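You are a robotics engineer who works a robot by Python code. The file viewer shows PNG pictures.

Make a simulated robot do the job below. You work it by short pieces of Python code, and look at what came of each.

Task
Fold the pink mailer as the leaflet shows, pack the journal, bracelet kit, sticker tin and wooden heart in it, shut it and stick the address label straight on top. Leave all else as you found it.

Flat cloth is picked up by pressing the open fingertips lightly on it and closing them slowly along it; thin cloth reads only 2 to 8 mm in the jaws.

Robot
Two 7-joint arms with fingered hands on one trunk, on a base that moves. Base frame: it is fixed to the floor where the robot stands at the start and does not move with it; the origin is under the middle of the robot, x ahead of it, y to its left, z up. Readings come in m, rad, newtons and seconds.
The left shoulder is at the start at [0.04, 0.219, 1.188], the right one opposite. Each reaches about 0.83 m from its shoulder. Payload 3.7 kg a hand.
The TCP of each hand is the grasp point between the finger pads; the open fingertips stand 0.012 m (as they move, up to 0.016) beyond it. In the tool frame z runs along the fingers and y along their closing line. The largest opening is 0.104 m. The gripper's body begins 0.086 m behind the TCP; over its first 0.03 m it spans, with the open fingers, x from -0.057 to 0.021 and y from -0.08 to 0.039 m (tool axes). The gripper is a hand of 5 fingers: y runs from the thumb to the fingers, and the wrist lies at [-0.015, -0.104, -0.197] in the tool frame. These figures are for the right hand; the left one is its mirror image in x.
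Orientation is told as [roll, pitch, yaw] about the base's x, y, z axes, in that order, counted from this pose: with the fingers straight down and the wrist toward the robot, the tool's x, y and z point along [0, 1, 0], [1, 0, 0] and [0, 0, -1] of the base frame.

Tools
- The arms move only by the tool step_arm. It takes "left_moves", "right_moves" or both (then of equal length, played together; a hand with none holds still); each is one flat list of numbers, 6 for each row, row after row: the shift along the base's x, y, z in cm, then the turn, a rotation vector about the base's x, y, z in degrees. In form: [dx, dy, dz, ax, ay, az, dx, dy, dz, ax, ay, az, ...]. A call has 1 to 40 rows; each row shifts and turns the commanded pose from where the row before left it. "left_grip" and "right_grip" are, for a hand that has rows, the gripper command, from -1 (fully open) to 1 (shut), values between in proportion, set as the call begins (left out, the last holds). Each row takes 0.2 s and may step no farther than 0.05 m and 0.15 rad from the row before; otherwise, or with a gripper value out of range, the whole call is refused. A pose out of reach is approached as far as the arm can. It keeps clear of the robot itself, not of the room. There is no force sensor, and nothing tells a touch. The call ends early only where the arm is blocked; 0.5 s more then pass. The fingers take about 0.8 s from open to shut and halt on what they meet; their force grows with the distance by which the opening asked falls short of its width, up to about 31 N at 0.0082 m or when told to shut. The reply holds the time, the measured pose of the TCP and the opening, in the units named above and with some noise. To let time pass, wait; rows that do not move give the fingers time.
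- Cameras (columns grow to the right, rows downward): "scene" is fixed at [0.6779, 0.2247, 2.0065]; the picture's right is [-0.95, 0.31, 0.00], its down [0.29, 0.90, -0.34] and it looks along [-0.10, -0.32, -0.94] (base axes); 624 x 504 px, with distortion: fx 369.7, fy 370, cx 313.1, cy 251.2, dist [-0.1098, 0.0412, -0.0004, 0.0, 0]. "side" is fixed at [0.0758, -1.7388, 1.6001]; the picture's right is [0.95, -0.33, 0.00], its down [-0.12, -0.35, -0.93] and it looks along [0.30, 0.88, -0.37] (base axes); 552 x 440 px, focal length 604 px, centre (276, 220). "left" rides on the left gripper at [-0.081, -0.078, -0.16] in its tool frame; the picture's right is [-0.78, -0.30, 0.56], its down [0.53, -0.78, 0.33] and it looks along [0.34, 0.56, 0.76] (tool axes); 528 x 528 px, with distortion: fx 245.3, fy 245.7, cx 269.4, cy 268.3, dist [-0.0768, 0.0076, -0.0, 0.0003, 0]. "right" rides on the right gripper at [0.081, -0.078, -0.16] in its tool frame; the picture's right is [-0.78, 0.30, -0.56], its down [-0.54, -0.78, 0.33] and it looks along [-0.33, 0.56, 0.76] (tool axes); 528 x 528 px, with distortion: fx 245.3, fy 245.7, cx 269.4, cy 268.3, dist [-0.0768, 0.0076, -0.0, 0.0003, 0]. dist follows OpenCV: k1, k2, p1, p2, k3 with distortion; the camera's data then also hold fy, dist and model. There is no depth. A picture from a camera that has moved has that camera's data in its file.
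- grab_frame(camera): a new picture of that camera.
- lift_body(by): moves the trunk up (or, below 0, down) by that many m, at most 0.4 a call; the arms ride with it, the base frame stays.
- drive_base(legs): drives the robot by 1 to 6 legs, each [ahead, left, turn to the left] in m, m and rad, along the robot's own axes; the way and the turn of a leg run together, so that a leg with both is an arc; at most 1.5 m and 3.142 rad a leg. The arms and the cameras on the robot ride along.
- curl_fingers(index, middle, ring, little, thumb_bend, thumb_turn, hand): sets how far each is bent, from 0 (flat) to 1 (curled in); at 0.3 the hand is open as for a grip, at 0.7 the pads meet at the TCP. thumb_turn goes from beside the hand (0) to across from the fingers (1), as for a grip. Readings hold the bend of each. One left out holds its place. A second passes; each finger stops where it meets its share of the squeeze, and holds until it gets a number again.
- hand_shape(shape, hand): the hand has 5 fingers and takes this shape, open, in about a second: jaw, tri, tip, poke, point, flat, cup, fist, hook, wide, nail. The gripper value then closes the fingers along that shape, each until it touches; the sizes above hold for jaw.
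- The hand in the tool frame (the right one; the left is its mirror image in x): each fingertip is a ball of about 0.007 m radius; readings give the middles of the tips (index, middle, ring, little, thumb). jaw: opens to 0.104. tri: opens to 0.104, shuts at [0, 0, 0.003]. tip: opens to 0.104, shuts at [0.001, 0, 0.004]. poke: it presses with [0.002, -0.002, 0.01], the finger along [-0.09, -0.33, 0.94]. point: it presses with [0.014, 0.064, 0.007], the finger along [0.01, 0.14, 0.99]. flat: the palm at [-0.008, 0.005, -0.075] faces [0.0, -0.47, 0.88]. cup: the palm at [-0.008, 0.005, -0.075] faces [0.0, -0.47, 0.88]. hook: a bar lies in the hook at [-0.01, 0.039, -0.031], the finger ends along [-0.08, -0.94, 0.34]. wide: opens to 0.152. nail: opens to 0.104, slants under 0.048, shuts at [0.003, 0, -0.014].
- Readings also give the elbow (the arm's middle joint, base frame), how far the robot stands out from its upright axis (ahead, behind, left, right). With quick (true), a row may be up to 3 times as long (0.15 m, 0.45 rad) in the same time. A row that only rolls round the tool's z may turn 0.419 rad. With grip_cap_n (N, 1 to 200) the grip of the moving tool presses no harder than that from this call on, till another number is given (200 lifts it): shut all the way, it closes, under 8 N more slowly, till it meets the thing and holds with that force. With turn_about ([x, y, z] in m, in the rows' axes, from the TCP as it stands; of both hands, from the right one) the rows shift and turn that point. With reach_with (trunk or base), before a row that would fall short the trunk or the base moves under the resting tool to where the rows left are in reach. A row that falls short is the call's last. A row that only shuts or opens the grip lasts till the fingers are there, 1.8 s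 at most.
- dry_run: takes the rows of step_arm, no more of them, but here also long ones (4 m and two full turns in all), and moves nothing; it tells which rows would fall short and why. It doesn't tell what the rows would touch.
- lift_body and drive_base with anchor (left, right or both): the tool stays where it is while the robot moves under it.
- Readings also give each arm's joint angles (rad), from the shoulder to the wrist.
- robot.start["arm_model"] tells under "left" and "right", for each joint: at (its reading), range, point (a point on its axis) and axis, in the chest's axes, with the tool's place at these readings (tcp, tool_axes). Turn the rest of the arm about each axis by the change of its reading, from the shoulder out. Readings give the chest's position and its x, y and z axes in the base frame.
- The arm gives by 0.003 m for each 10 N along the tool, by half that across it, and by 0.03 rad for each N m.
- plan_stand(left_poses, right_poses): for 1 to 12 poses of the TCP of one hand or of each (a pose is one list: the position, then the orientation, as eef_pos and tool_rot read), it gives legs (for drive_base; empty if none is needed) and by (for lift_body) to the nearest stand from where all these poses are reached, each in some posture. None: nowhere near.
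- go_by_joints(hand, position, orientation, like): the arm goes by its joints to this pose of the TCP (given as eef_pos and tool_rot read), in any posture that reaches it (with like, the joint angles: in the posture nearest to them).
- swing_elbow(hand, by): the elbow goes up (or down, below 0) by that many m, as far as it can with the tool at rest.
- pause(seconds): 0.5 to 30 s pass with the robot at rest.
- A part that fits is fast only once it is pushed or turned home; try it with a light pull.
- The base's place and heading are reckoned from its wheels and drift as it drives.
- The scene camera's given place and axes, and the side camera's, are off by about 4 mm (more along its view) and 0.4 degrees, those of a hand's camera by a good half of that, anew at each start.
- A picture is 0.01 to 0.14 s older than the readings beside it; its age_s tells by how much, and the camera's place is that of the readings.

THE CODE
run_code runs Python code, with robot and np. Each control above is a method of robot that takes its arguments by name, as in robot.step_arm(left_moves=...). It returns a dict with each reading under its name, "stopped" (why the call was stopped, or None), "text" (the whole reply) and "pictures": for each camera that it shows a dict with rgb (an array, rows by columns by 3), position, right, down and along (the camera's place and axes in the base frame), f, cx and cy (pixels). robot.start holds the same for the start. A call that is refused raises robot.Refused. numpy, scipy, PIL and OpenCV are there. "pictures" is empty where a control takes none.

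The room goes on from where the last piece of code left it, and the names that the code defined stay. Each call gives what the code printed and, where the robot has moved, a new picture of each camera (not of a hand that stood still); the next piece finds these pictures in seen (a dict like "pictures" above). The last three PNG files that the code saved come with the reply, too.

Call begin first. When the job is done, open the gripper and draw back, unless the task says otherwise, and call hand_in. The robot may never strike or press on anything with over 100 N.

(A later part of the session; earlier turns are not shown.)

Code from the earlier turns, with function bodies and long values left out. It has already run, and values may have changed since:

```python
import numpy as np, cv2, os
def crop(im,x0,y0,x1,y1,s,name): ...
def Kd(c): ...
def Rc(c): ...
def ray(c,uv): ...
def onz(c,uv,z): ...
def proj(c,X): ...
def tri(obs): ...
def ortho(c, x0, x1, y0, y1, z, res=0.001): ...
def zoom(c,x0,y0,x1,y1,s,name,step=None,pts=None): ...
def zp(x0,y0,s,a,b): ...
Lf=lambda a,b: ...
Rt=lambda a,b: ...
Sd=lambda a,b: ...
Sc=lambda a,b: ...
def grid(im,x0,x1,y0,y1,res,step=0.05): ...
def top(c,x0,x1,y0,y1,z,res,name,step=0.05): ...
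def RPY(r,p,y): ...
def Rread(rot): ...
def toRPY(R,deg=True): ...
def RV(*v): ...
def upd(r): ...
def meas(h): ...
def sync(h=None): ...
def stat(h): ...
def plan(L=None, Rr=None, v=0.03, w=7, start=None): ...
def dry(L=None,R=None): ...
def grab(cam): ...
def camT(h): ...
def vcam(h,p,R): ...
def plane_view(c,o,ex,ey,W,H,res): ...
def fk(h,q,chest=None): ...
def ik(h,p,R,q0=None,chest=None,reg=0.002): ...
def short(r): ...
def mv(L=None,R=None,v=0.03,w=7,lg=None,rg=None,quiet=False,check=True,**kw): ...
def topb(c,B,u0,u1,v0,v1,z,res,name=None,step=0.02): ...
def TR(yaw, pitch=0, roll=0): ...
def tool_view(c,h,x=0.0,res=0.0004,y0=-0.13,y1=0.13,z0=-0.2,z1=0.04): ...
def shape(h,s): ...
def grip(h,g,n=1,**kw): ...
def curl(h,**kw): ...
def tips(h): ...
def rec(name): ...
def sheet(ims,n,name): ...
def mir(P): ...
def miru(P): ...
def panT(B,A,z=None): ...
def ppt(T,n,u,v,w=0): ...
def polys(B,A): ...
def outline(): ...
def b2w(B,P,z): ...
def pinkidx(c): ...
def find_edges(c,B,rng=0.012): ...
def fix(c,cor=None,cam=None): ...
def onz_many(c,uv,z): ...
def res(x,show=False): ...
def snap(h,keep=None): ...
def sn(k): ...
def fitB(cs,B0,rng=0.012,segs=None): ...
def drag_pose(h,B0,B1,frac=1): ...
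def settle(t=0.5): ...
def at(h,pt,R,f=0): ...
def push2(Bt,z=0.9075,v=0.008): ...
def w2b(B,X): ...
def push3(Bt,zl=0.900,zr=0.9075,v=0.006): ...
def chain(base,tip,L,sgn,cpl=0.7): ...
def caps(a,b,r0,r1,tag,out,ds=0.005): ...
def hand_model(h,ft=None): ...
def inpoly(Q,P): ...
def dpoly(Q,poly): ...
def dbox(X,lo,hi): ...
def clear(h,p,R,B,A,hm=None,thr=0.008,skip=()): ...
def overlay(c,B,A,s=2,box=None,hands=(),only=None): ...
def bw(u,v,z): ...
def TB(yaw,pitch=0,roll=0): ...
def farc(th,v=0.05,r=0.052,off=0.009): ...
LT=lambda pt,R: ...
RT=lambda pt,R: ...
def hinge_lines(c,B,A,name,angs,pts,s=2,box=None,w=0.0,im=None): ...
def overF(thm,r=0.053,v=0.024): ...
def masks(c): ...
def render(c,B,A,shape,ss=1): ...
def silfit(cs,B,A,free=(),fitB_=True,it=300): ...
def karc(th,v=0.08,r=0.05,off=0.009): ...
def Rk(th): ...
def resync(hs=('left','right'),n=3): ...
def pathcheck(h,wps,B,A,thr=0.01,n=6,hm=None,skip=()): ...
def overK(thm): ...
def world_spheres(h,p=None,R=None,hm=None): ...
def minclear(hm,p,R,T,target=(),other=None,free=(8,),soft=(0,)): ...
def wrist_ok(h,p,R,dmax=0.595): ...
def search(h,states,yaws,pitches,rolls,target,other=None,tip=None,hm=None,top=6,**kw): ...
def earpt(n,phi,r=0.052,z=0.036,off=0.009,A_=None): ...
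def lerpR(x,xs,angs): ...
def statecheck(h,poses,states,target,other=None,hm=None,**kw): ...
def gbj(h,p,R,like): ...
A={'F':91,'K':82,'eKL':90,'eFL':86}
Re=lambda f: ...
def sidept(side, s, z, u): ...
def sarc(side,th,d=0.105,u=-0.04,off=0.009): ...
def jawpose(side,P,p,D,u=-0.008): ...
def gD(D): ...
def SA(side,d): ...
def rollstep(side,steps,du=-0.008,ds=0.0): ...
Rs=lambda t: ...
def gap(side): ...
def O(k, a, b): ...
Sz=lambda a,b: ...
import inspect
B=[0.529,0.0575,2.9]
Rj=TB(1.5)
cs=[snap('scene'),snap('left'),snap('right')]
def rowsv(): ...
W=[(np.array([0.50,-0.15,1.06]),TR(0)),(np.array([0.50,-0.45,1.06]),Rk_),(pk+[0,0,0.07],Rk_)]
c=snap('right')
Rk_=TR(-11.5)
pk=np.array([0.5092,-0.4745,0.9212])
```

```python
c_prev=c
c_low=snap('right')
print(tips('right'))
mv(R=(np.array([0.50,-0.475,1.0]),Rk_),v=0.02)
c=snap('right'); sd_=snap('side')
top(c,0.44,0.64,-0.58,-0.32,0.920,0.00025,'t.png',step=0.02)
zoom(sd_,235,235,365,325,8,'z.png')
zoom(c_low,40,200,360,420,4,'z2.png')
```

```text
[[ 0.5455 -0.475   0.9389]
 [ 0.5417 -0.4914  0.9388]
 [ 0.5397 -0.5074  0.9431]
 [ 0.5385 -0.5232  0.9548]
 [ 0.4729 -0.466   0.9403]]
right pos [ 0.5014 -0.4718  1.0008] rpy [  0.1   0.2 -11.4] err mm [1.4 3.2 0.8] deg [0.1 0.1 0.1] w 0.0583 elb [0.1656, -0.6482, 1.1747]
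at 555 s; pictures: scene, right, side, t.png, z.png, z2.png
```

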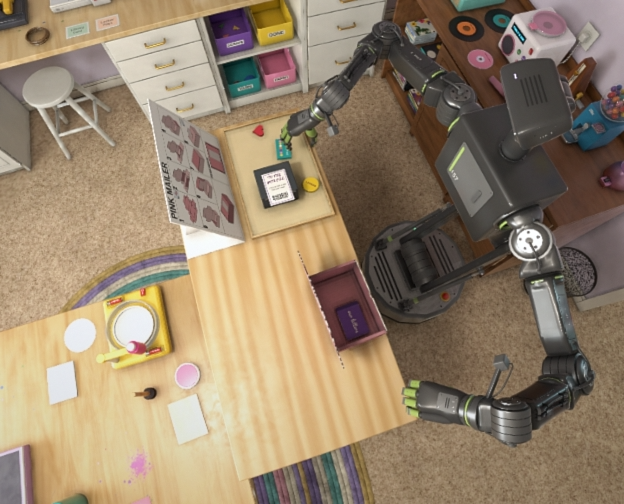

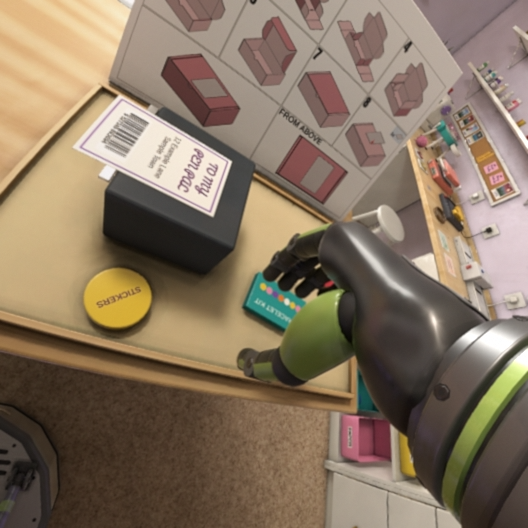

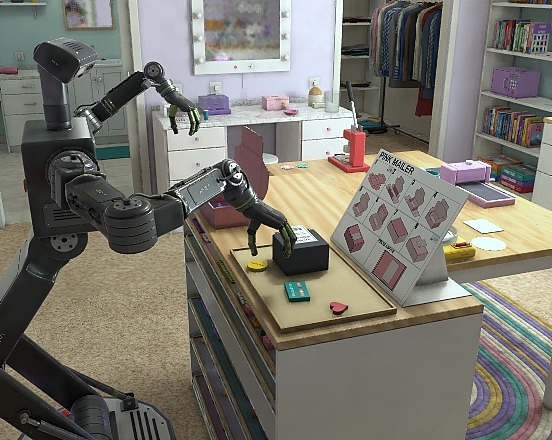

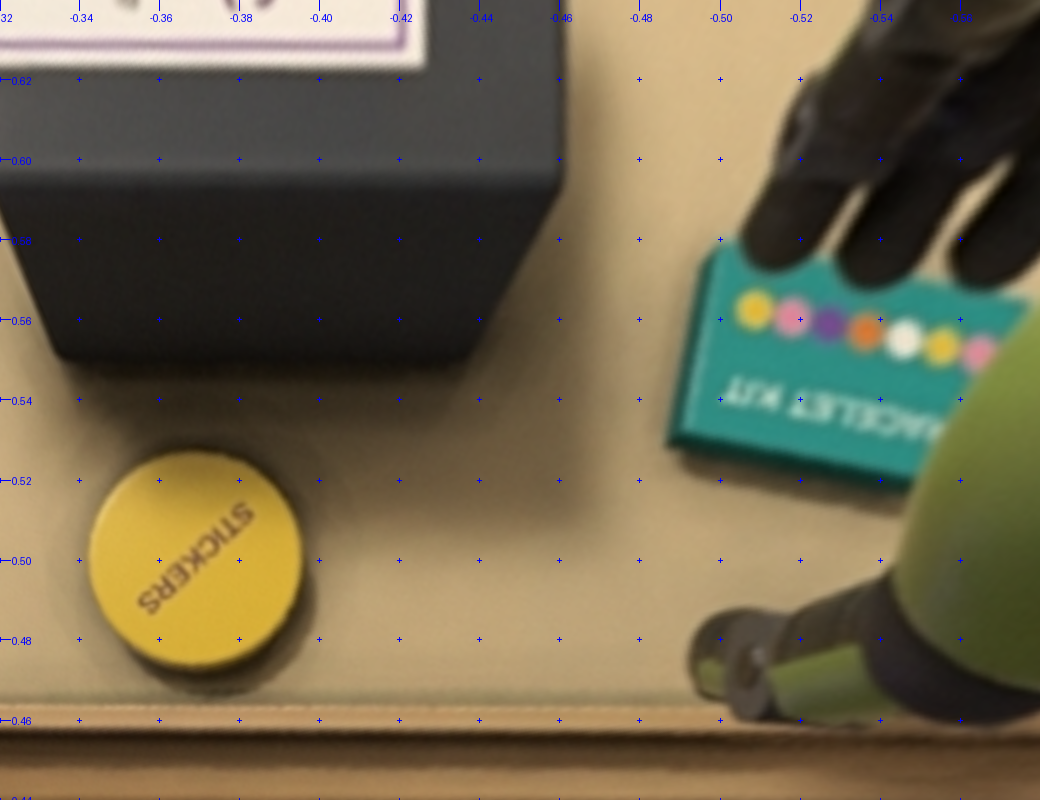

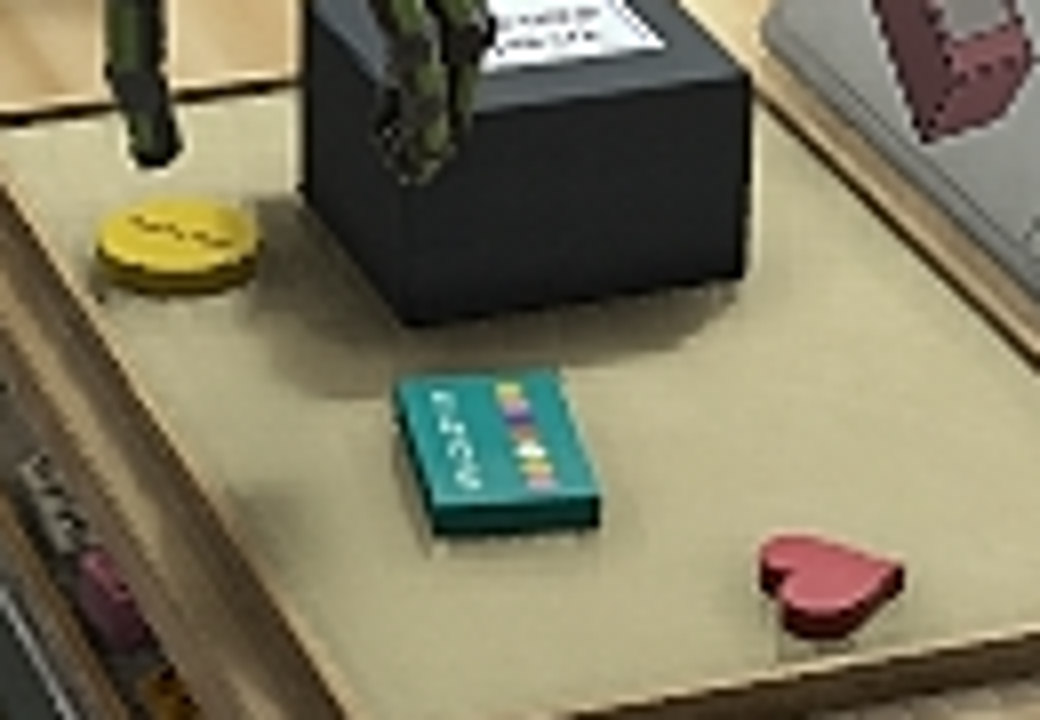

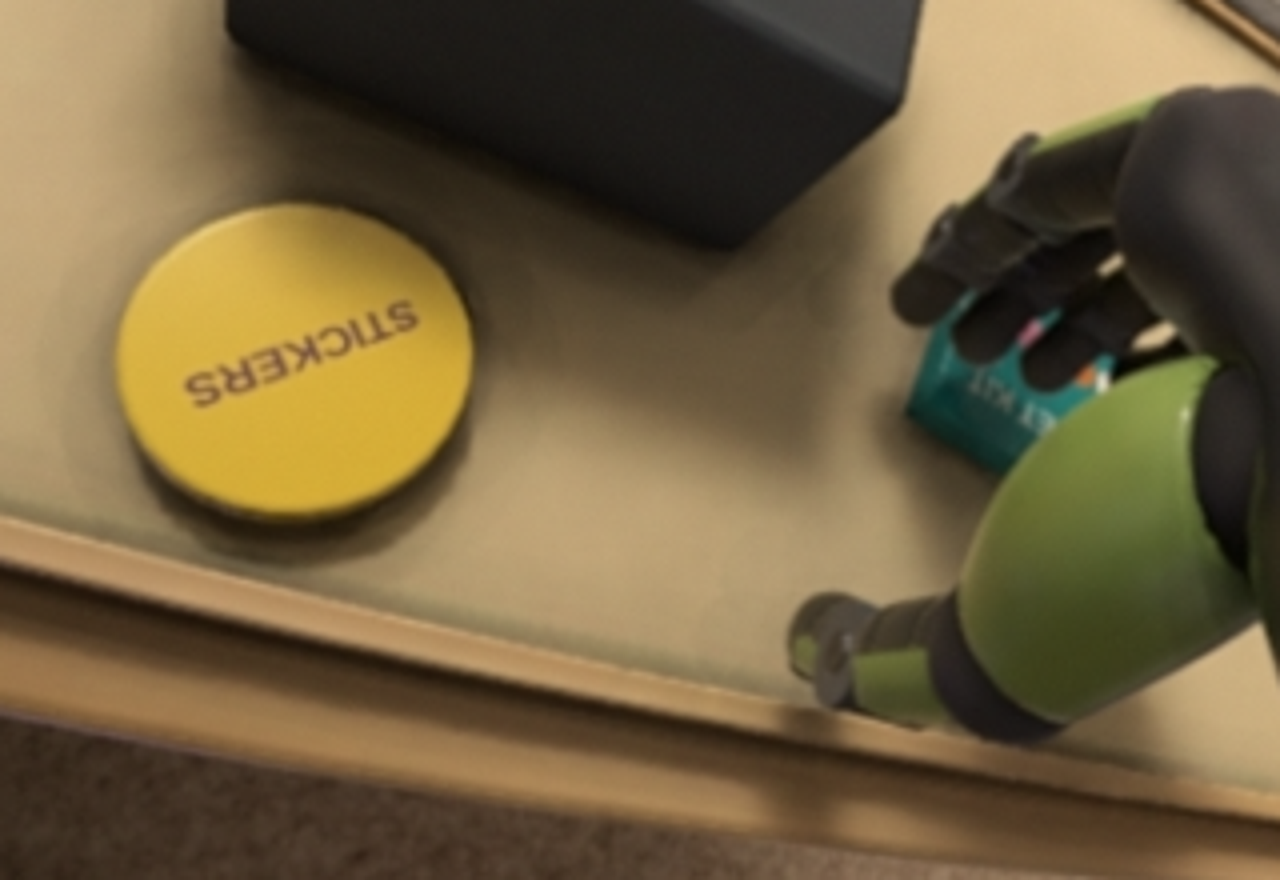

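```python
Rk_=TR(-11)
pk=np.array([0.5497,-0.5277,0.9212])
mv(R=(pk+[0,-0.002,0.07],Rk_),rg=-0.35)
mv(R=(pk+[0,-0.002,0.022],Rk_),v=0.015)
settle(0.5); stat('right'); print(tips('right'))
c=snap('right')
top(c,0.48,0.62,-0.60,-0.44,0.920,0.0002,'t.png',step=0.02)
```

```text
right pos [ 0.551  -0.528   0.9912] rpy [  0.2   0.2 -10.7] err mm [ 1.3  1.7 -0. ] deg [0.3 0.2 0.3] w 0.0706 elb [0.1789, -0.646, 1.1716]
right pos [ 0.5505 -0.5275  0.9426] rpy [  0.1  -0.1 -10.8] err mm [ 0.8  2.2 -0.6] deg [ 0.1 -0.1  0.2] w 0.0706 elb [0.1761, -0.6443, 1.1629]
right pos [ 0.5503 -0.5278  0.9426] rpy [  0.1  -0.1 -10.8] err mm [ 0.6  1.9 -0.6] deg [ 0.1 -0.1  0.2] w 0.0706 elb [0.1761, -0.6443, 1.1629]
[[ 0.5925 -0.5299  0.9383]
 [ 0.5893 -0.5465  0.9389]
 [ 0.5873 -0.5624  0.9426]
 [ 0.5859 -0.5783  0.9564]
 [ 0.5073 -0.5196  0.9396]]
at 558 s; pictures: scene, right, side, t.png
```

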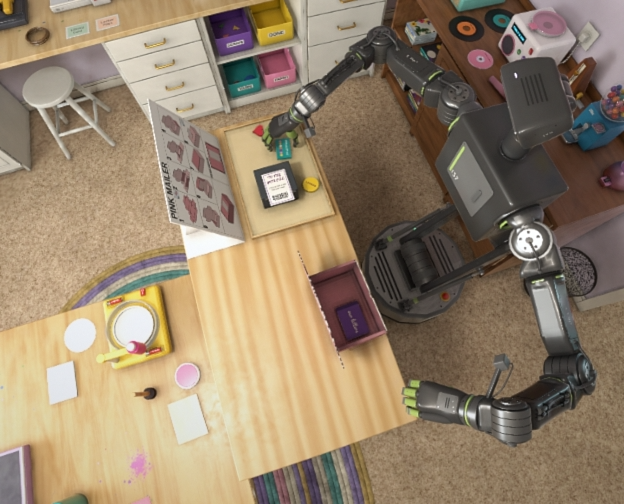

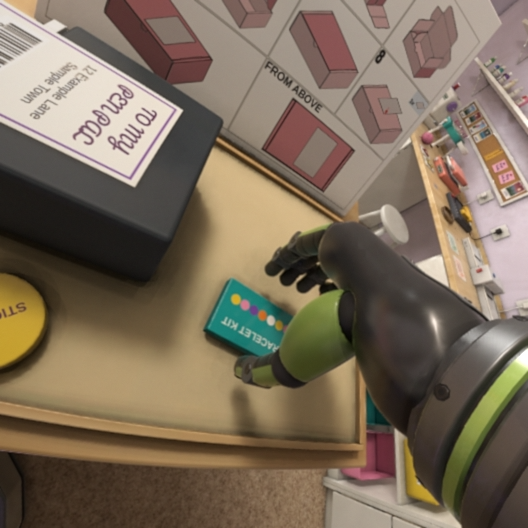

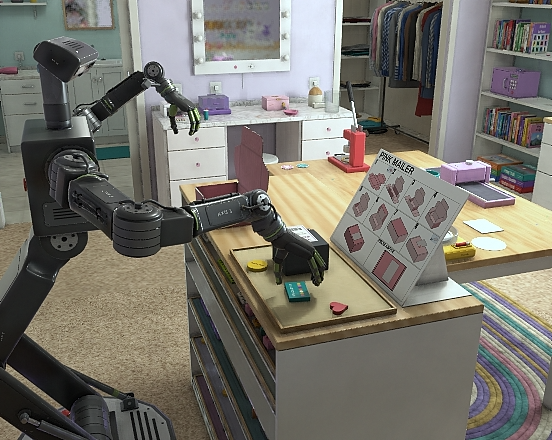

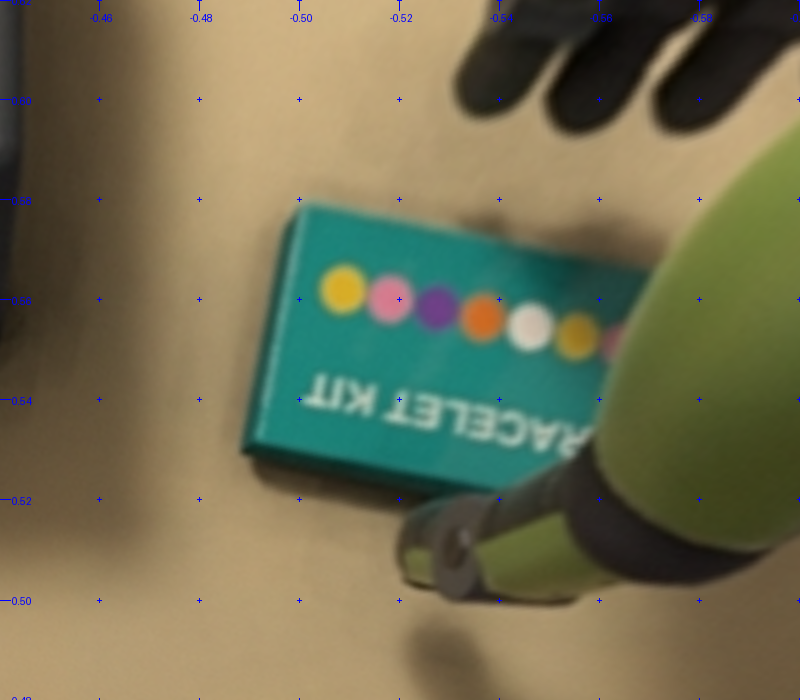

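```python
mv(R=(pk+[-0.0005,-0.002,0.0003],Rk_),v=0.008)
grip('right',1,3,grip_cap_n=10); stat('right'); print(tips('right'))
mv(R=[(pk+[0,-0.002,0.02],Rk_),(pk+[-0.02,-0.002,0.12],Rk_)],v=0.015)
c=snap('right'); p,R=meas('right')
top(c,p[0]-0.07,p[0]+0.07,p[1]-0.07,p[1]+0.07,p[2]-0.001,0.0002,'t.png',step=0.02)
```

```text
right pos [ 0.5504 -0.5279  0.9206] rpy [  0.1   0.  -10.8] err mm [ 1.2  1.8 -0.9] deg [ 0.1 -0.   0.2] w 0.0706 elb [0.1804, -0.6456, 1.1539]
right pos [ 0.5502 -0.5282  0.9207] rpy [  0.1  -0.2 -10.8] err mm [ 1.   1.5 -0.8] deg [ 0.  -0.2  0.2] w 0.043 elb [0.1804, -0.6456, 1.1539]
[[ 0.5783 -0.5282  0.9167]
 [ 0.5743 -0.5435  0.9177]
 [ 0.5721 -0.5604  0.9207]
 [ 0.5657 -0.5745  0.9331]
 [ 0.5173 -0.5205  0.917 ]]
right pos [ 0.5297 -0.5275  1.0403] rpy [  0.1   0.  -10.7] err mm [ 0.   2.2 -0.9] deg [ 0.1 -0.   0.3] w 0.0428 elb [0.1643, -0.6525, 1.1806]
at 563 s; pictures: scene, right, side, t.png
```

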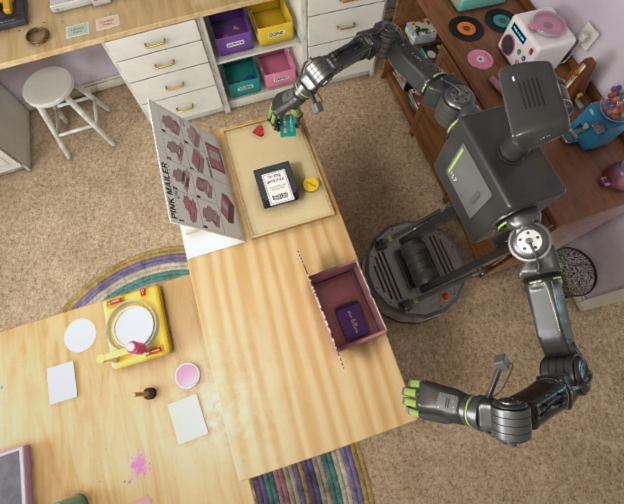

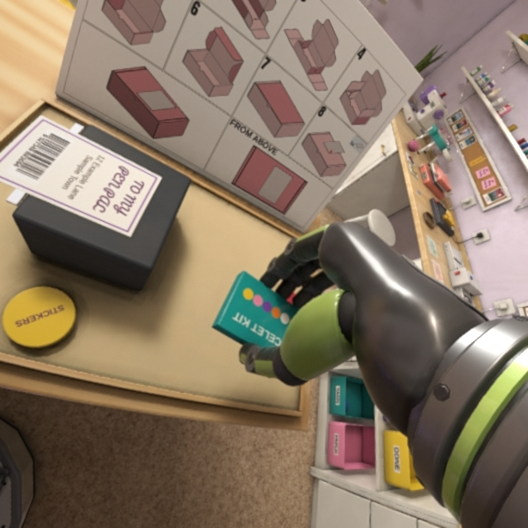

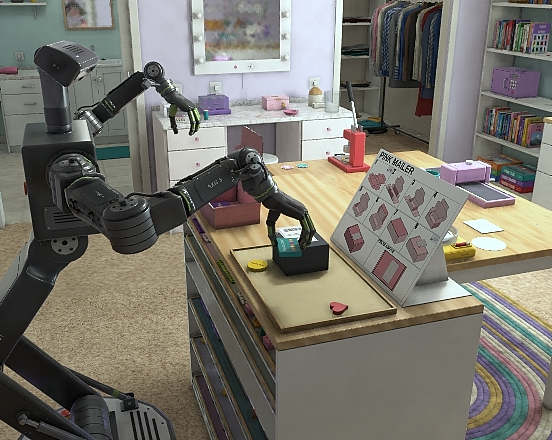

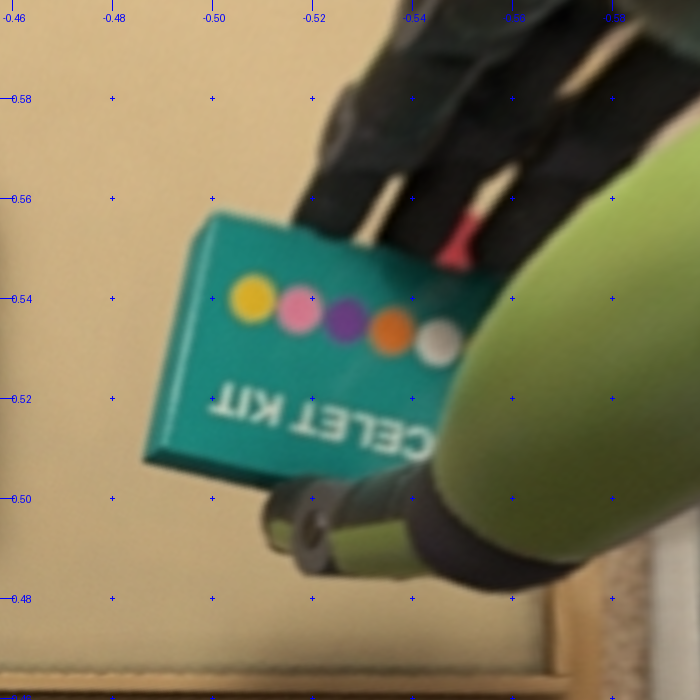

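```python
Rj=TB(1.8)
W=[(np.array([0.50,-0.45,1.05]),TR(-5)),(np.array([0.50,-0.15,1.05]),Rj),(bw(-0.012,-0.042,0.14),Rj)]
pathcheck('right',W+[(bw(-0.002,-0.042,0.08),Rj),(bw(-0.002,-0.042,0.014),Rj)],B,A)
mv(R=W)
mv(R=(bw(-0.002,-0.043,0.085),Rj))
c=snap('right'); cl=snap('left')
topb(c,B,-0.09,0.09,-0.13,0.13,0.914,0.0003,'t.png') if False else None
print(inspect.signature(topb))
sheet([overlay(c,B,A,s=2),overlay(cl,B,A,s=4,box=(280,50,470,260))],2,'o.png')
```

```text
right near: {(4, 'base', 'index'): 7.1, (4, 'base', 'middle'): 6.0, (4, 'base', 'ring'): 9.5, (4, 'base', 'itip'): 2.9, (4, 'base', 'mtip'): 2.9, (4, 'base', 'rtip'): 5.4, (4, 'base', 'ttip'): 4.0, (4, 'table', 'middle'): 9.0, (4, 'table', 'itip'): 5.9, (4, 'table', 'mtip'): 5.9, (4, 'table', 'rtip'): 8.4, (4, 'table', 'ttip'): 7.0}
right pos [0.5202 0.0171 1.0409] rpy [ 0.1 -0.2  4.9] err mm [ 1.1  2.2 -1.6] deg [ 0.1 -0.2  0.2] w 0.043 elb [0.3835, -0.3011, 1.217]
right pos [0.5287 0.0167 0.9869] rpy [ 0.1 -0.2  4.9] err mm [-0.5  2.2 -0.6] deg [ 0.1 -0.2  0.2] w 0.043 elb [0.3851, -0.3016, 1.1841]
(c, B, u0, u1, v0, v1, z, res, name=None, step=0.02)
at 569 s; pictures: scene, right, side
```

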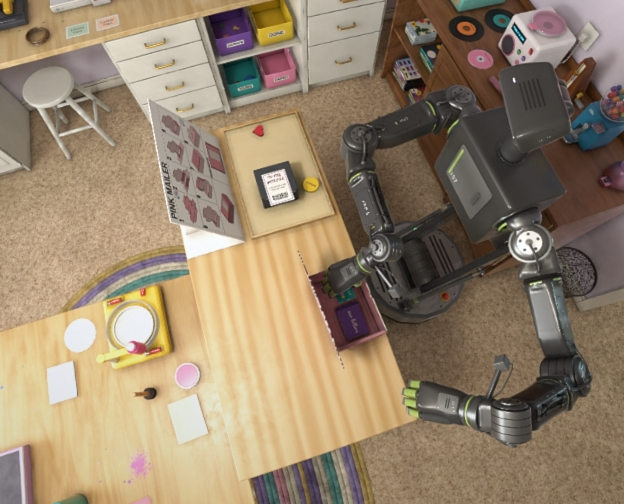

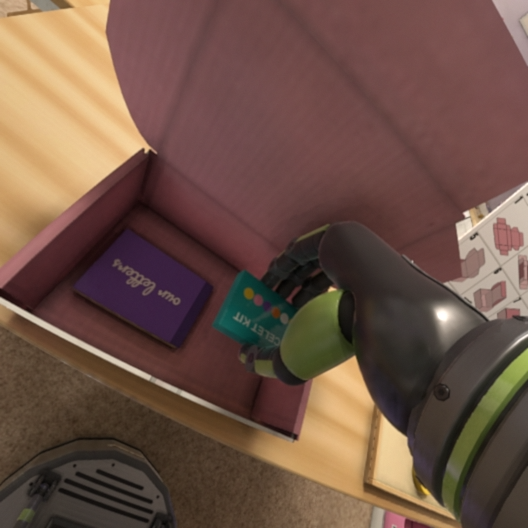

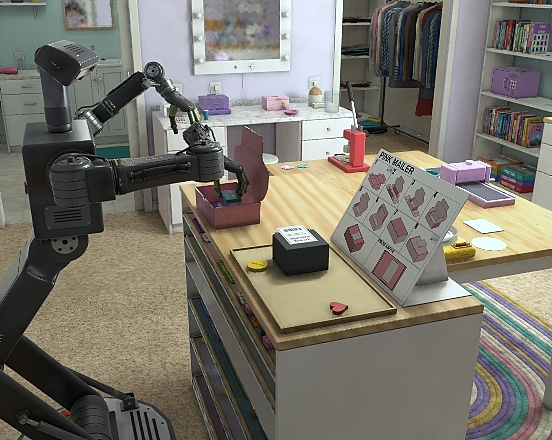

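```python
topb(c,B,-0.09,0.09,-0.13,0.13,0.914,0.0003,'t.png')
mv(R=(bw(-0.002,-0.044,0.028),Rj),v=0.015)
c=snap('right'); cl=snap('left')
sheet([overlay(c,B,A,s=3,box=(0,100,400,480)),overlay(cl,B,A,s=4,box=(280,50,470,260))],2,'o.png')
```

```text
right pos [0.5287 0.015  0.93  ] rpy [ 0.1 -0.2  4.9] err mm [-0.5  1.5 -0.5] deg [ 0.1 -0.2  0.2] w 0.043 elb [0.3848, -0.3009, 1.1456]
at 571 s; pictures: scene, right, side, t.png
```

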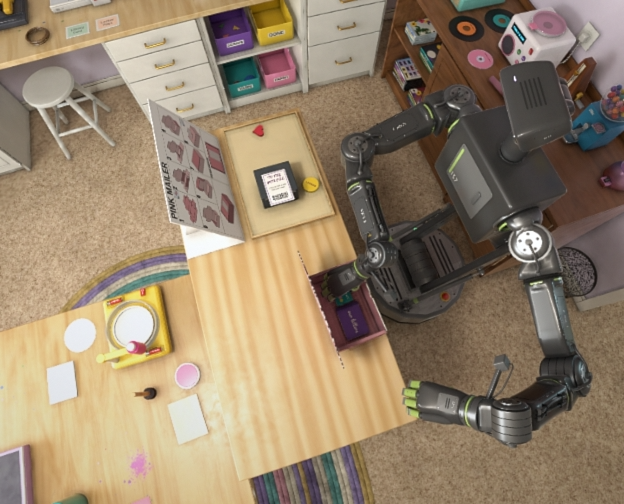

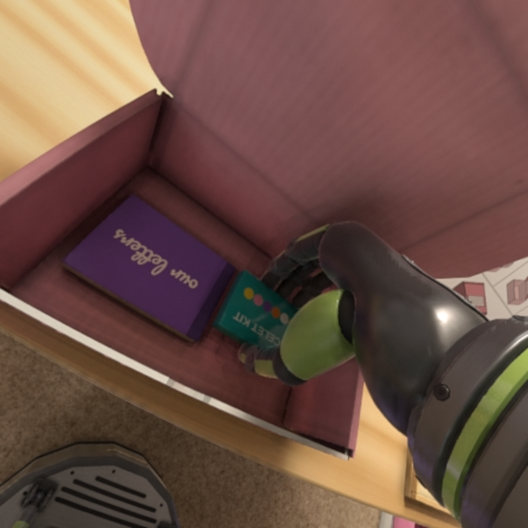

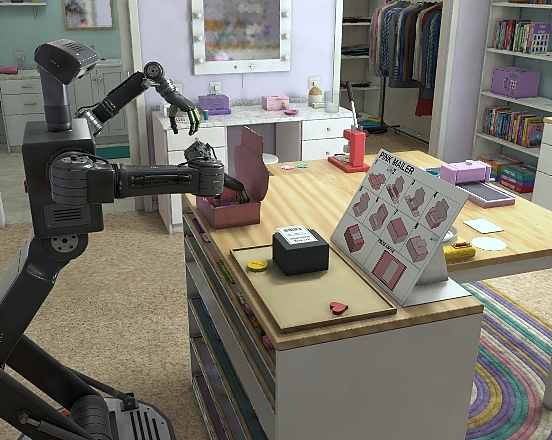

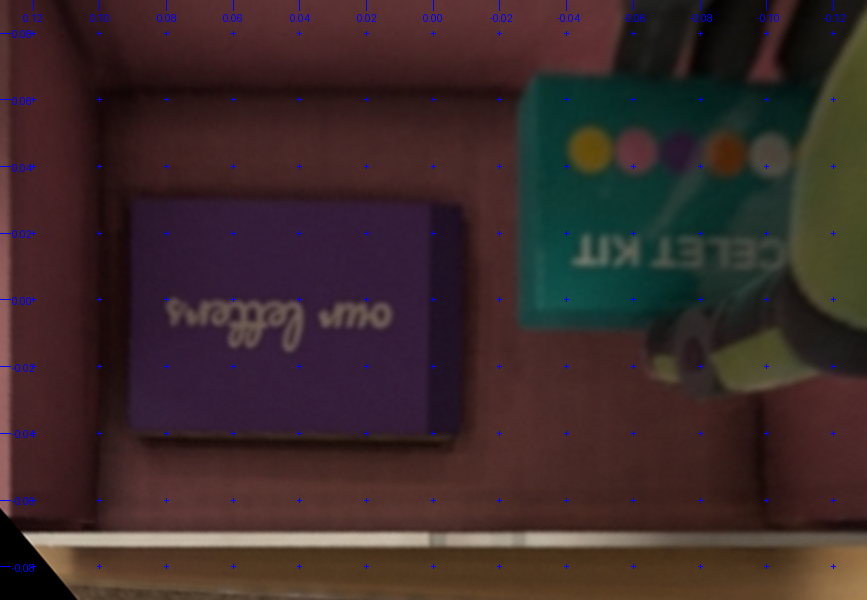

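```python
mv(R=[(bw(-0.002,-0.0465,0.026),Rj),(bw(-0.002,-0.0465,0.0138),Rj)],v=0.005)
settle(0.5); stat('right')
c0_=snap('right')
grip('right',-0.2,3)
mv(R=[(bw(-0.004,-0.045,0.06),Rj),(bw(-0.02,-0.045,0.15),Rj)],v=0.02)
c=snap('right')
sheet([topb(c0_,B,-0.09,0.09,-0.13,0.13,0.914,0.0003),topb(c,B,-0.09,0.09,-0.13,0.13,0.914,0.0003)],2,'t.png')
```

```text
right pos [0.5294 0.0124 0.9164] rpy [ 0.  -0.2  4.9] err mm [0.  1.4 0.1] deg [ 0.  -0.2  0.2] w 0.0431 elb [0.3842, -0.3032, 1.1372]
right pos [0.5293 0.0123 0.9164] rpy [-0.  -0.3  4.9] err mm [-0.1  1.3  0.1] deg [ 0.  -0.3  0.2] w 0.0431 elb [0.3842, -0.3032, 1.1372]
right pos [0.5117 0.0136 1.051 ] rpy [ 0.1 -0.2  4.9] err mm [ 0.4  2.1 -1.5] deg [ 0.1 -0.2  0.2] w 0.0628 elb [0.3807, -0.3053, 1.2224]
at 576 s; pictures: scene, right, side, t.png
```

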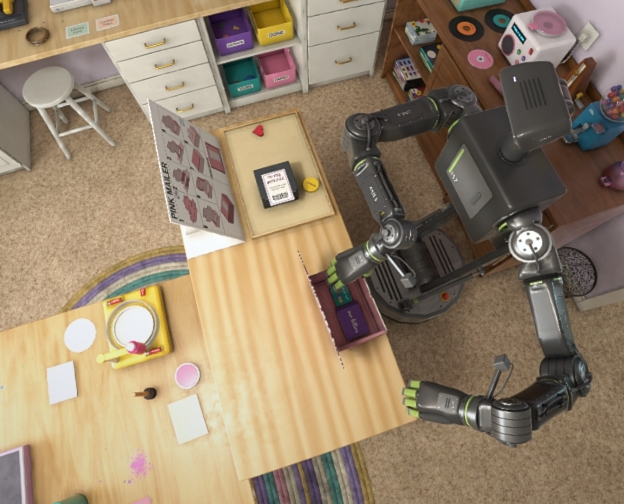

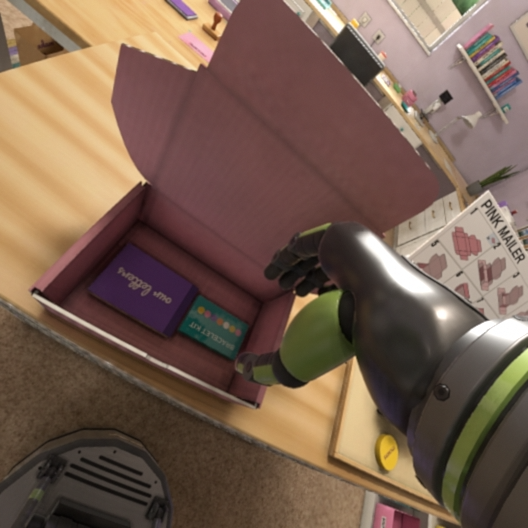

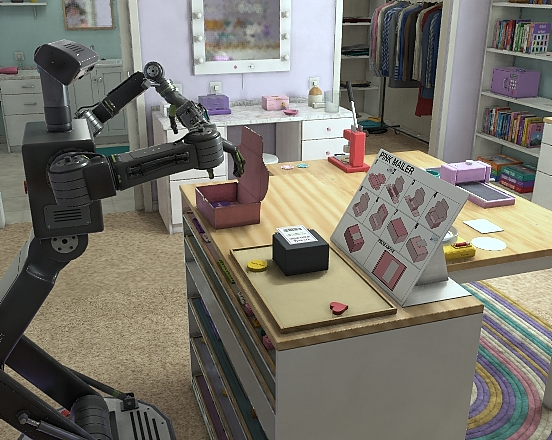

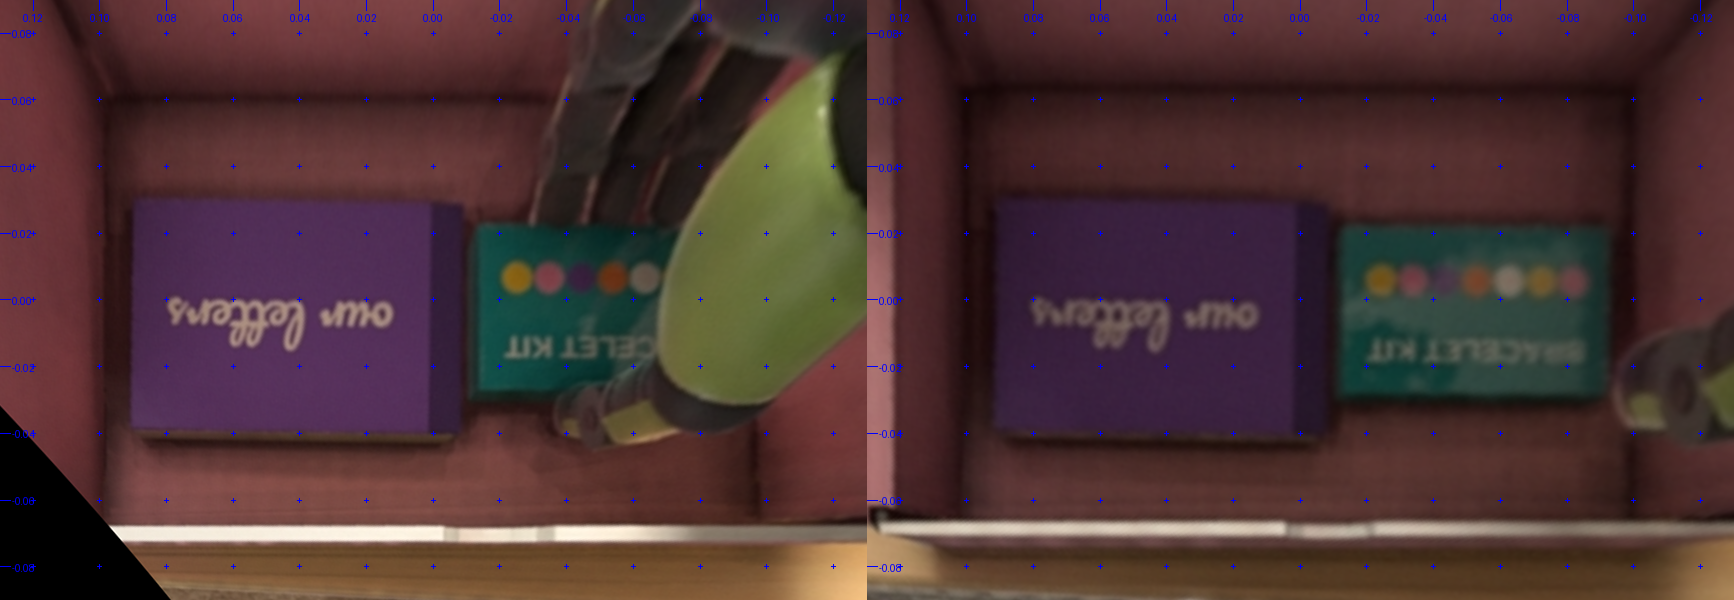

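```python
mv(R=[(np.array([0.50,-0.15,1.07]),TR(10)),(np.array([0.50,-0.36,1.07]),TR(45))])
shape('right','tri'); grip('right',-0.35,2)
print(np.round((meas('right')[1].T@(tips('right')-meas('right')[0]).T).T,4))
pt_=np.array([0.501,-0.369,0.9212])
hm=hand_model('right')
for y in (60,70,80,90,100,110):
    d=pathcheck('right',[(pt_+[0,0,0.1],TR(y)),(pt_,TR(y))],B,A,thr=0.02)
    print(y, dry(R=[(pt_+[0,0,0.1],TR(y)),(pt_,TR(y))])['text'][:80])
```

```text
right pos [ 0.4999 -0.3575  1.0698] rpy [ 0.1 -0.3 45. ] err mm [-0.1  2.5 -0.2] deg [ 0.3 -0.1 -0. ] w 0.0628 elb [0.2207, -0.6258, 1.1871]
[[ 0.0079  0.0425  0.0038]
 [-0.0088  0.0427  0.0042]
 [-0.0255 -0.0066 -0.0556]
 [-0.0359 -0.0077 -0.0628]
 [ 0.0001 -0.043   0.0022]]
right near: {(1, 'disp', 'middle'): 10.8, (1, 'disp', 'mtip'): 16.0, (1, 'disp', 'ring'): 7.7, (1, 'disp', 'little'): 0.8, (1, 'tray', 'itip'): 1.4, (1, 'tray', 'mtip'): 1.0, (1, 'tray', 'ttip'): 3.0, (1, 'rimF', 'thumb'): 7.9, (1, 'rimF', 'ttip'): 8.4, (1, 'table', 'index'): 15.3, (1, 'table', 'middle'): 14.4, (1, 'table', 'thumb'): 19.0, (1, 'table', 'itip'): 10.9, (1, 'table', 'mtip'): 10.5, (1, 'table', 'ttip'): 12.5, (1, 'tray', 'index'): 5.8, (1, 'tray', 'middle'): 4.9, (1, 'tray', 'thumb'): 9.5, (1, 'disp', 'palm'): 16.5, (1, 'disp', 'ltip'): 17.8}
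every row is in reach
right fingertips at the last pose, as now bent (base frame): [[0.515, -0.326, 0.917], [0.53, -0.334, 0.917], [0.519, -0.385, 0.976], [0.528, -0.392, 0.983], [0.48, -0.404, 0.918]]
60 every row is in reach
right fingertips at the last pose, as now bent (base frame
right near: {(1, 'disp', 'ring'): 9.8, (1, 'disp', 'little'): 0.7, (1, 'tray', 'itip'): 1.4, (1, 'tray', 'mtip'): 1.0, (1, 'tray', 'ttip'): 3.0, (1, 'disp', 'middle'): 19.5, (1, 'rimF', 'ttip'): 15.2, (1, 'table', 'index'): 15.3, (1, 'table', 'middle'): 14.4, (1, 'table', 'thumb'): 19.0, (1, 'table', 'itip'): 10.9, (1, 'table', 'mtip'): 10.5, (1, 'table', 'ttip'): 12.5, (1, 'tray', 'index'): 5.8, (1, 'tray', 'middle'): 4.9, (1, 'tray', 'thumb'): 9.5, (1, 'disp', 'palm'): 17.1, (1, 'disp', 'ltip'): 13.9, (1, 'rimF', 'thumb'): 14.6}
every row is in reach
right fingertips at the last pose, as now bent (base frame): [[0.508, -0.325, 0.917], [0.524, -0.329, 0.917], [0.522, -0.382, 0.976], [0.532, -0.387, 0.983], [0.486, -0.407, 0.918]]
70 every row is in reach
right fingertips at the last pose, as now bent (base frame
right near: {(1, 'disp', 'ring'): 12.9, (1, 'disp', 'little'): 2.0, (1, 'tray', 'itip'): 1.4, (1, 'tray', 'mtip'): 1.0, (1, 'tray', 'ttip'): 3.0, (1, 'disp', 'ltip'): 11.0, (1, 'table', 'index'): 15.3, (1, 'table', 'middle'): 14.4, (1, 'table', 'thumb'): 19.0, (1, 'table', 'itip'): 10.9, (1, 'table', 'mtip'): 10.5, (1, 'table', 'ttip'): 12.5, (1, 'tray', 'index'): 5.8, (1, 'tray', 'middle'): 4.9, (1, 'tray', 'thumb'): 9.5, (1, 'disp', 'palm'): 17.2}
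every row is in reach
right fingertips at the last pose, as now bent (base frame): [[0.5, -0.324, 0.917], [0.517, -0.326, 0.917], [0.524, -0.378, 0.976], [0.535, -0.381, 0.983], [0.494, -0.409, 0.918]]
80 every row is in reach
right fingertips at the last pose, as now bent (base frame
right near: {(1, 'disp', 'ring'): 17.0, (1, 'disp', 'little'): 4.6, (1, 'tray', 'itip'): 1.4, (1, 'tray', 'mtip'): 1.0, (1, 'tray', 'ttip'): 3.0, (1, 'disp', 'ltip'): 9.1, (1, 'table', 'index'): 15.3, (1, 'table', 'middle'): 14.4, (1, 'table', 'thumb'): 19.0, (1, 'table', 'itip'): 10.9, (1, 'table', 'mtip'): 10.5, (1, 'table', 'ttip'): 12.5, (1, 'tray', 'index'): 5.8, (1, 'tray', 'middle'): 4.9, (1, 'tray', 'thumb'): 9.5, (1, 'disp', 'palm'): 17.6, (1, 'disp', 'rtip'): 19.5}
every row is in reach
right fingertips at the last pose, as now bent (base frame): [[0.493, -0.325, 0.917], [0.51, -0.324, 0.917], [0.526, -0.374, 0.976], [0.537, -0.375, 0.983], [0.501, -0.41, 0.918]]
90 every row is in reach
right fingertips at the last pose, as now bent (base frame
right near: {(1, 'disp', 'little'): 8.3, (1, 'tray', 'itip'): 1.4, (1, 'tray', 'mtip'): 1.0, (1, 'tray', 'ttip'): 3.0, (1, 'disp', 'ring'): 18.9, (1, 'disp', 'ltip'): 8.3, (1, 'rimF', 'itip'): 14.8, (1, 'table', 'index'): 15.3, (1, 'table', 'middle'): 14.4, (1, 'table', 'thumb'): 19.0, (1, 'table', 'itip'): 10.9, (1, 'table', 'mtip'): 10.5, (1, 'table', 'ttip'): 12.5, (1, 'tray', 'index'): 5.8, (1, 'tray', 'middle'): 4.9, (1, 'tray', 'thumb'): 9.5, (1, 'disp', 'palm'): 18.4, (1, 'disp', 'rtip'): 18.7, (1, 'rimF', 'index'): 14.8}
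every row is in reach
right fingertips at the last pose, as now bent (base frame): [[0.486, -0.327, 0.917], [0.502, -0.323, 0.917], [0.527, -0.369, 0.976], [0.538, -0.368, 0.983], [0.509, -0.409, 0.918]]
100 every row is in reach
right fingertips at the last pose, as now bent (base frame
right near: {(1, 'tray', 'itip'): 1.4, (1, 'tray', 'mtip'): 1.0, (1, 'tray', 'ttip'): 3.0, (1, 'disp', 'ring'): 19.0, (1, 'disp', 'little'): 9.3, (1, 'disp', 'ltip'): 8.7, (1, 'rimF', 'index'): 7.9, (1, 'rimF', 'itip'): 8.0, (1, 'table', 'index'): 15.3, (1, 'table', 'middle'): 14.4, (1, 'table', 'thumb'): 19.0, (1, 'table', 'itip'): 10.9, (1, 'table', 'mtip'): 10.5, (1, 'table', 'ttip'): 12.5, (1, 'tray', 'index'): 5.8, (1, 'tray', 'middle'): 4.9, (1, 'tray', 'thumb'): 9.5, (1, 'disp', 'palm'): 20.0, (1, 'disp', 'rtip'): 18.8}
every row is in reach
right fingertips at the last pose, as now bent (base frame): [[0.479, -0.33, 0.917], [0.495, -0.323, 0.917], [0.527, -0.365, 0.976], [0.538, -0.362, 0.983], [0.516, -0.407, 0.918]]
110 every row is in reach
right fingertips at the last pose, as now bent (base frame
at 581 s; pictures: scene, right, side
```

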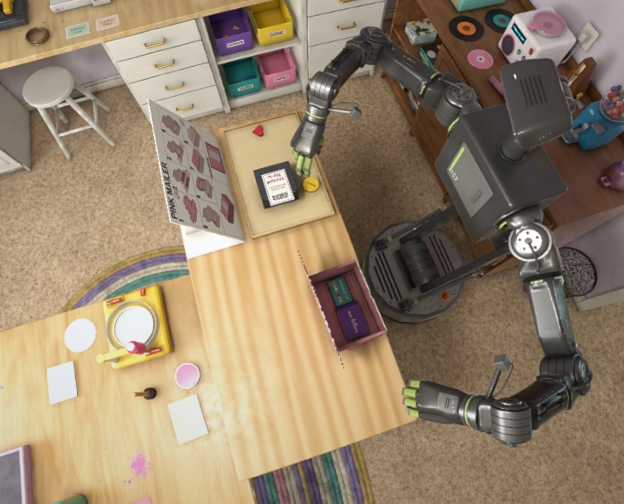

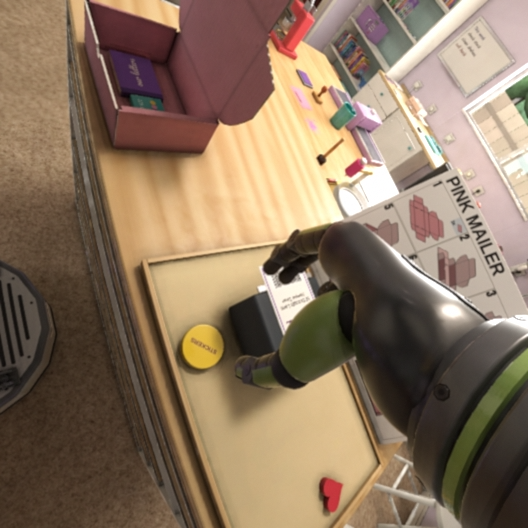

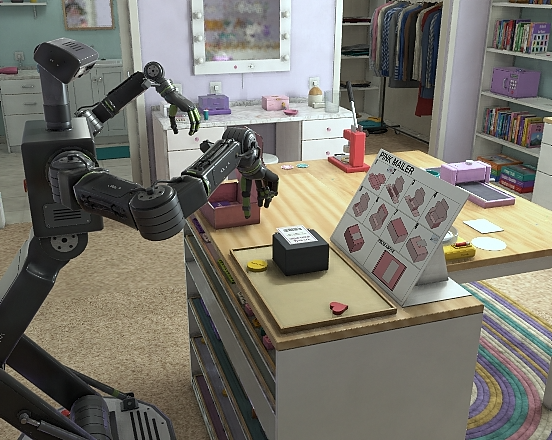

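```python
Rt_=TR(100)
mv(R=[(pt_+[-0.003,-0.002,0.13],Rt_),(pt_+[-0.001,-0.002,0.025],Rt_)],v=0.02)
settle(0.5); stat('right'); print(tips('right'))
c=snap('right')
top(c,0.44,0.58,-0.44,-0.30,0.920,0.0002,'t.png',step=0.02)
```

```text
right pos [ 0.4989 -0.3692  0.9465] rpy [  0.1  -0.2 100.1] err mm [-1.1  1.8  0.3] deg [0.1 0.1 0.1] w 0.0693 elb [0.2654, -0.5935, 1.1313]
right pos [ 0.4985 -0.3693  0.947 ] rpy [  0.   -0.2 100. ] err mm [-1.5  1.7  0.8] deg [ 0.2  0.  -0. ] w 0.0693 elb [0.262, -0.5952, 1.1357]
[[ 0.4834 -0.3288  0.9433]
 [ 0.4998 -0.3257  0.9429]
 [ 0.5248 -0.3715  1.0026]
 [ 0.5352 -0.3708  1.0098]
 [ 0.5059 -0.4117  0.9447]]
at 585 s; pictures: scene, right, side, t.png
```

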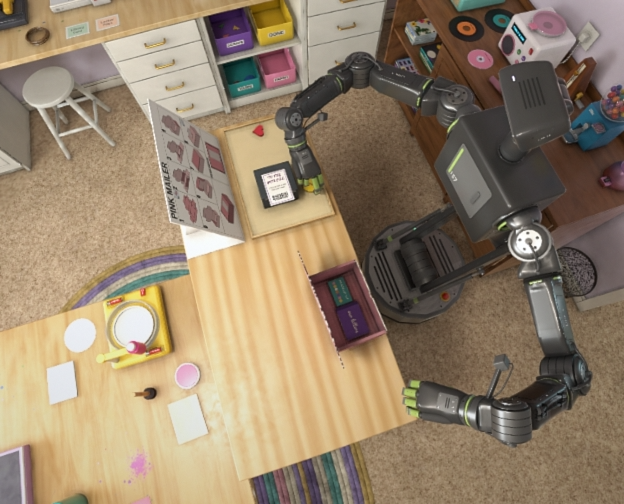

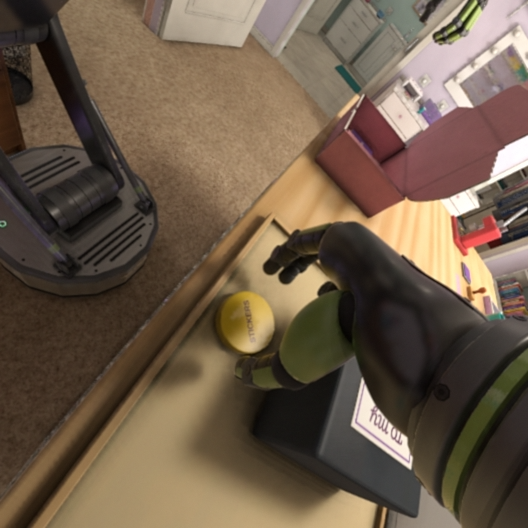

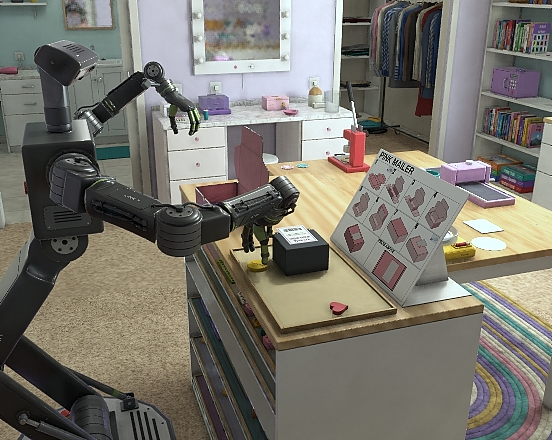

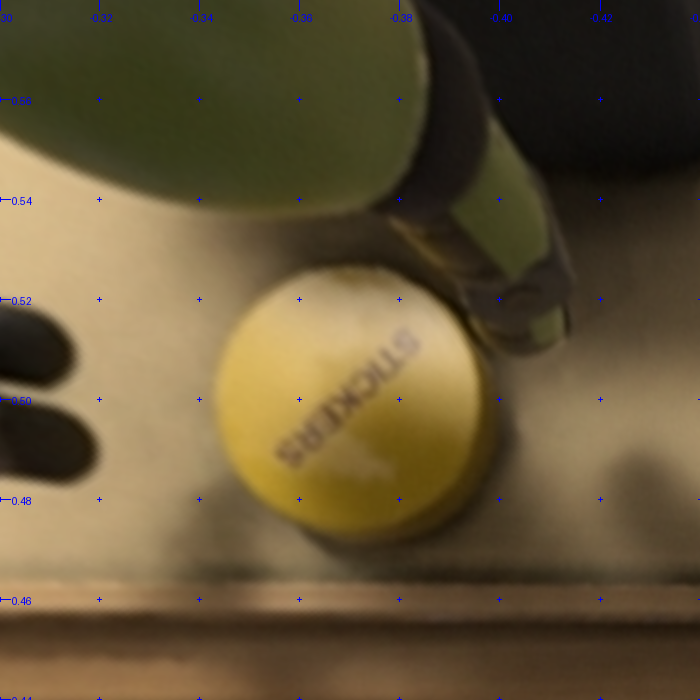

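```python
mv(R=(pt_+[0.0002,-0.002,-0.0003],Rt_),v=0.008)
grip('right',1,3,grip_cap_n=8); stat('right'); print(tips('right'))
mv(R=[(pt_+[0,-0.002,0.02],Rt_),(pt_+[-0.004,-0.002,0.13],Rt_)],v=0.015)
c=snap('right'); p,R=meas('right')
top(c,p[0]-0.06,p[0]+0.06,p[1]-0.06,p[1]+0.06,p[2]-0.001,0.0002,'t.png',step=0.02)
```

```text
right pos [ 0.5003 -0.3689  0.9215] rpy [  0.   -0.3 100.1] err mm [-0.9  2.1  0.6] deg [0.3 0.  0.1] w 0.0693 elb [0.266, -0.5927, 1.1258]
right pos [ 0.5004 -0.3692  0.9218] rpy [ -0.   -0.3 100. ] err mm [-0.8  1.8  0.9] deg [ 0.3  0.  -0. ] w 0.0449 elb [0.2662, -0.5945, 1.1236]
[[ 0.4865 -0.3422  0.9187]
 [ 0.505  -0.3393  0.9182]
 [ 0.5262 -0.3725  0.9817]
 [ 0.5368 -0.37    0.988 ]
 [ 0.5058 -0.4016  0.9192]]
right pos [ 0.4968 -0.3696  1.0524] rpy [ -0.   -0.3 100. ] err mm [-0.2  1.4  1.2] deg [ 0.3  0.  -0. ] w 0.0447 elb [0.2723, -0.5952, 1.171]
at 590 s; pictures: scene, right, side, t.png
```

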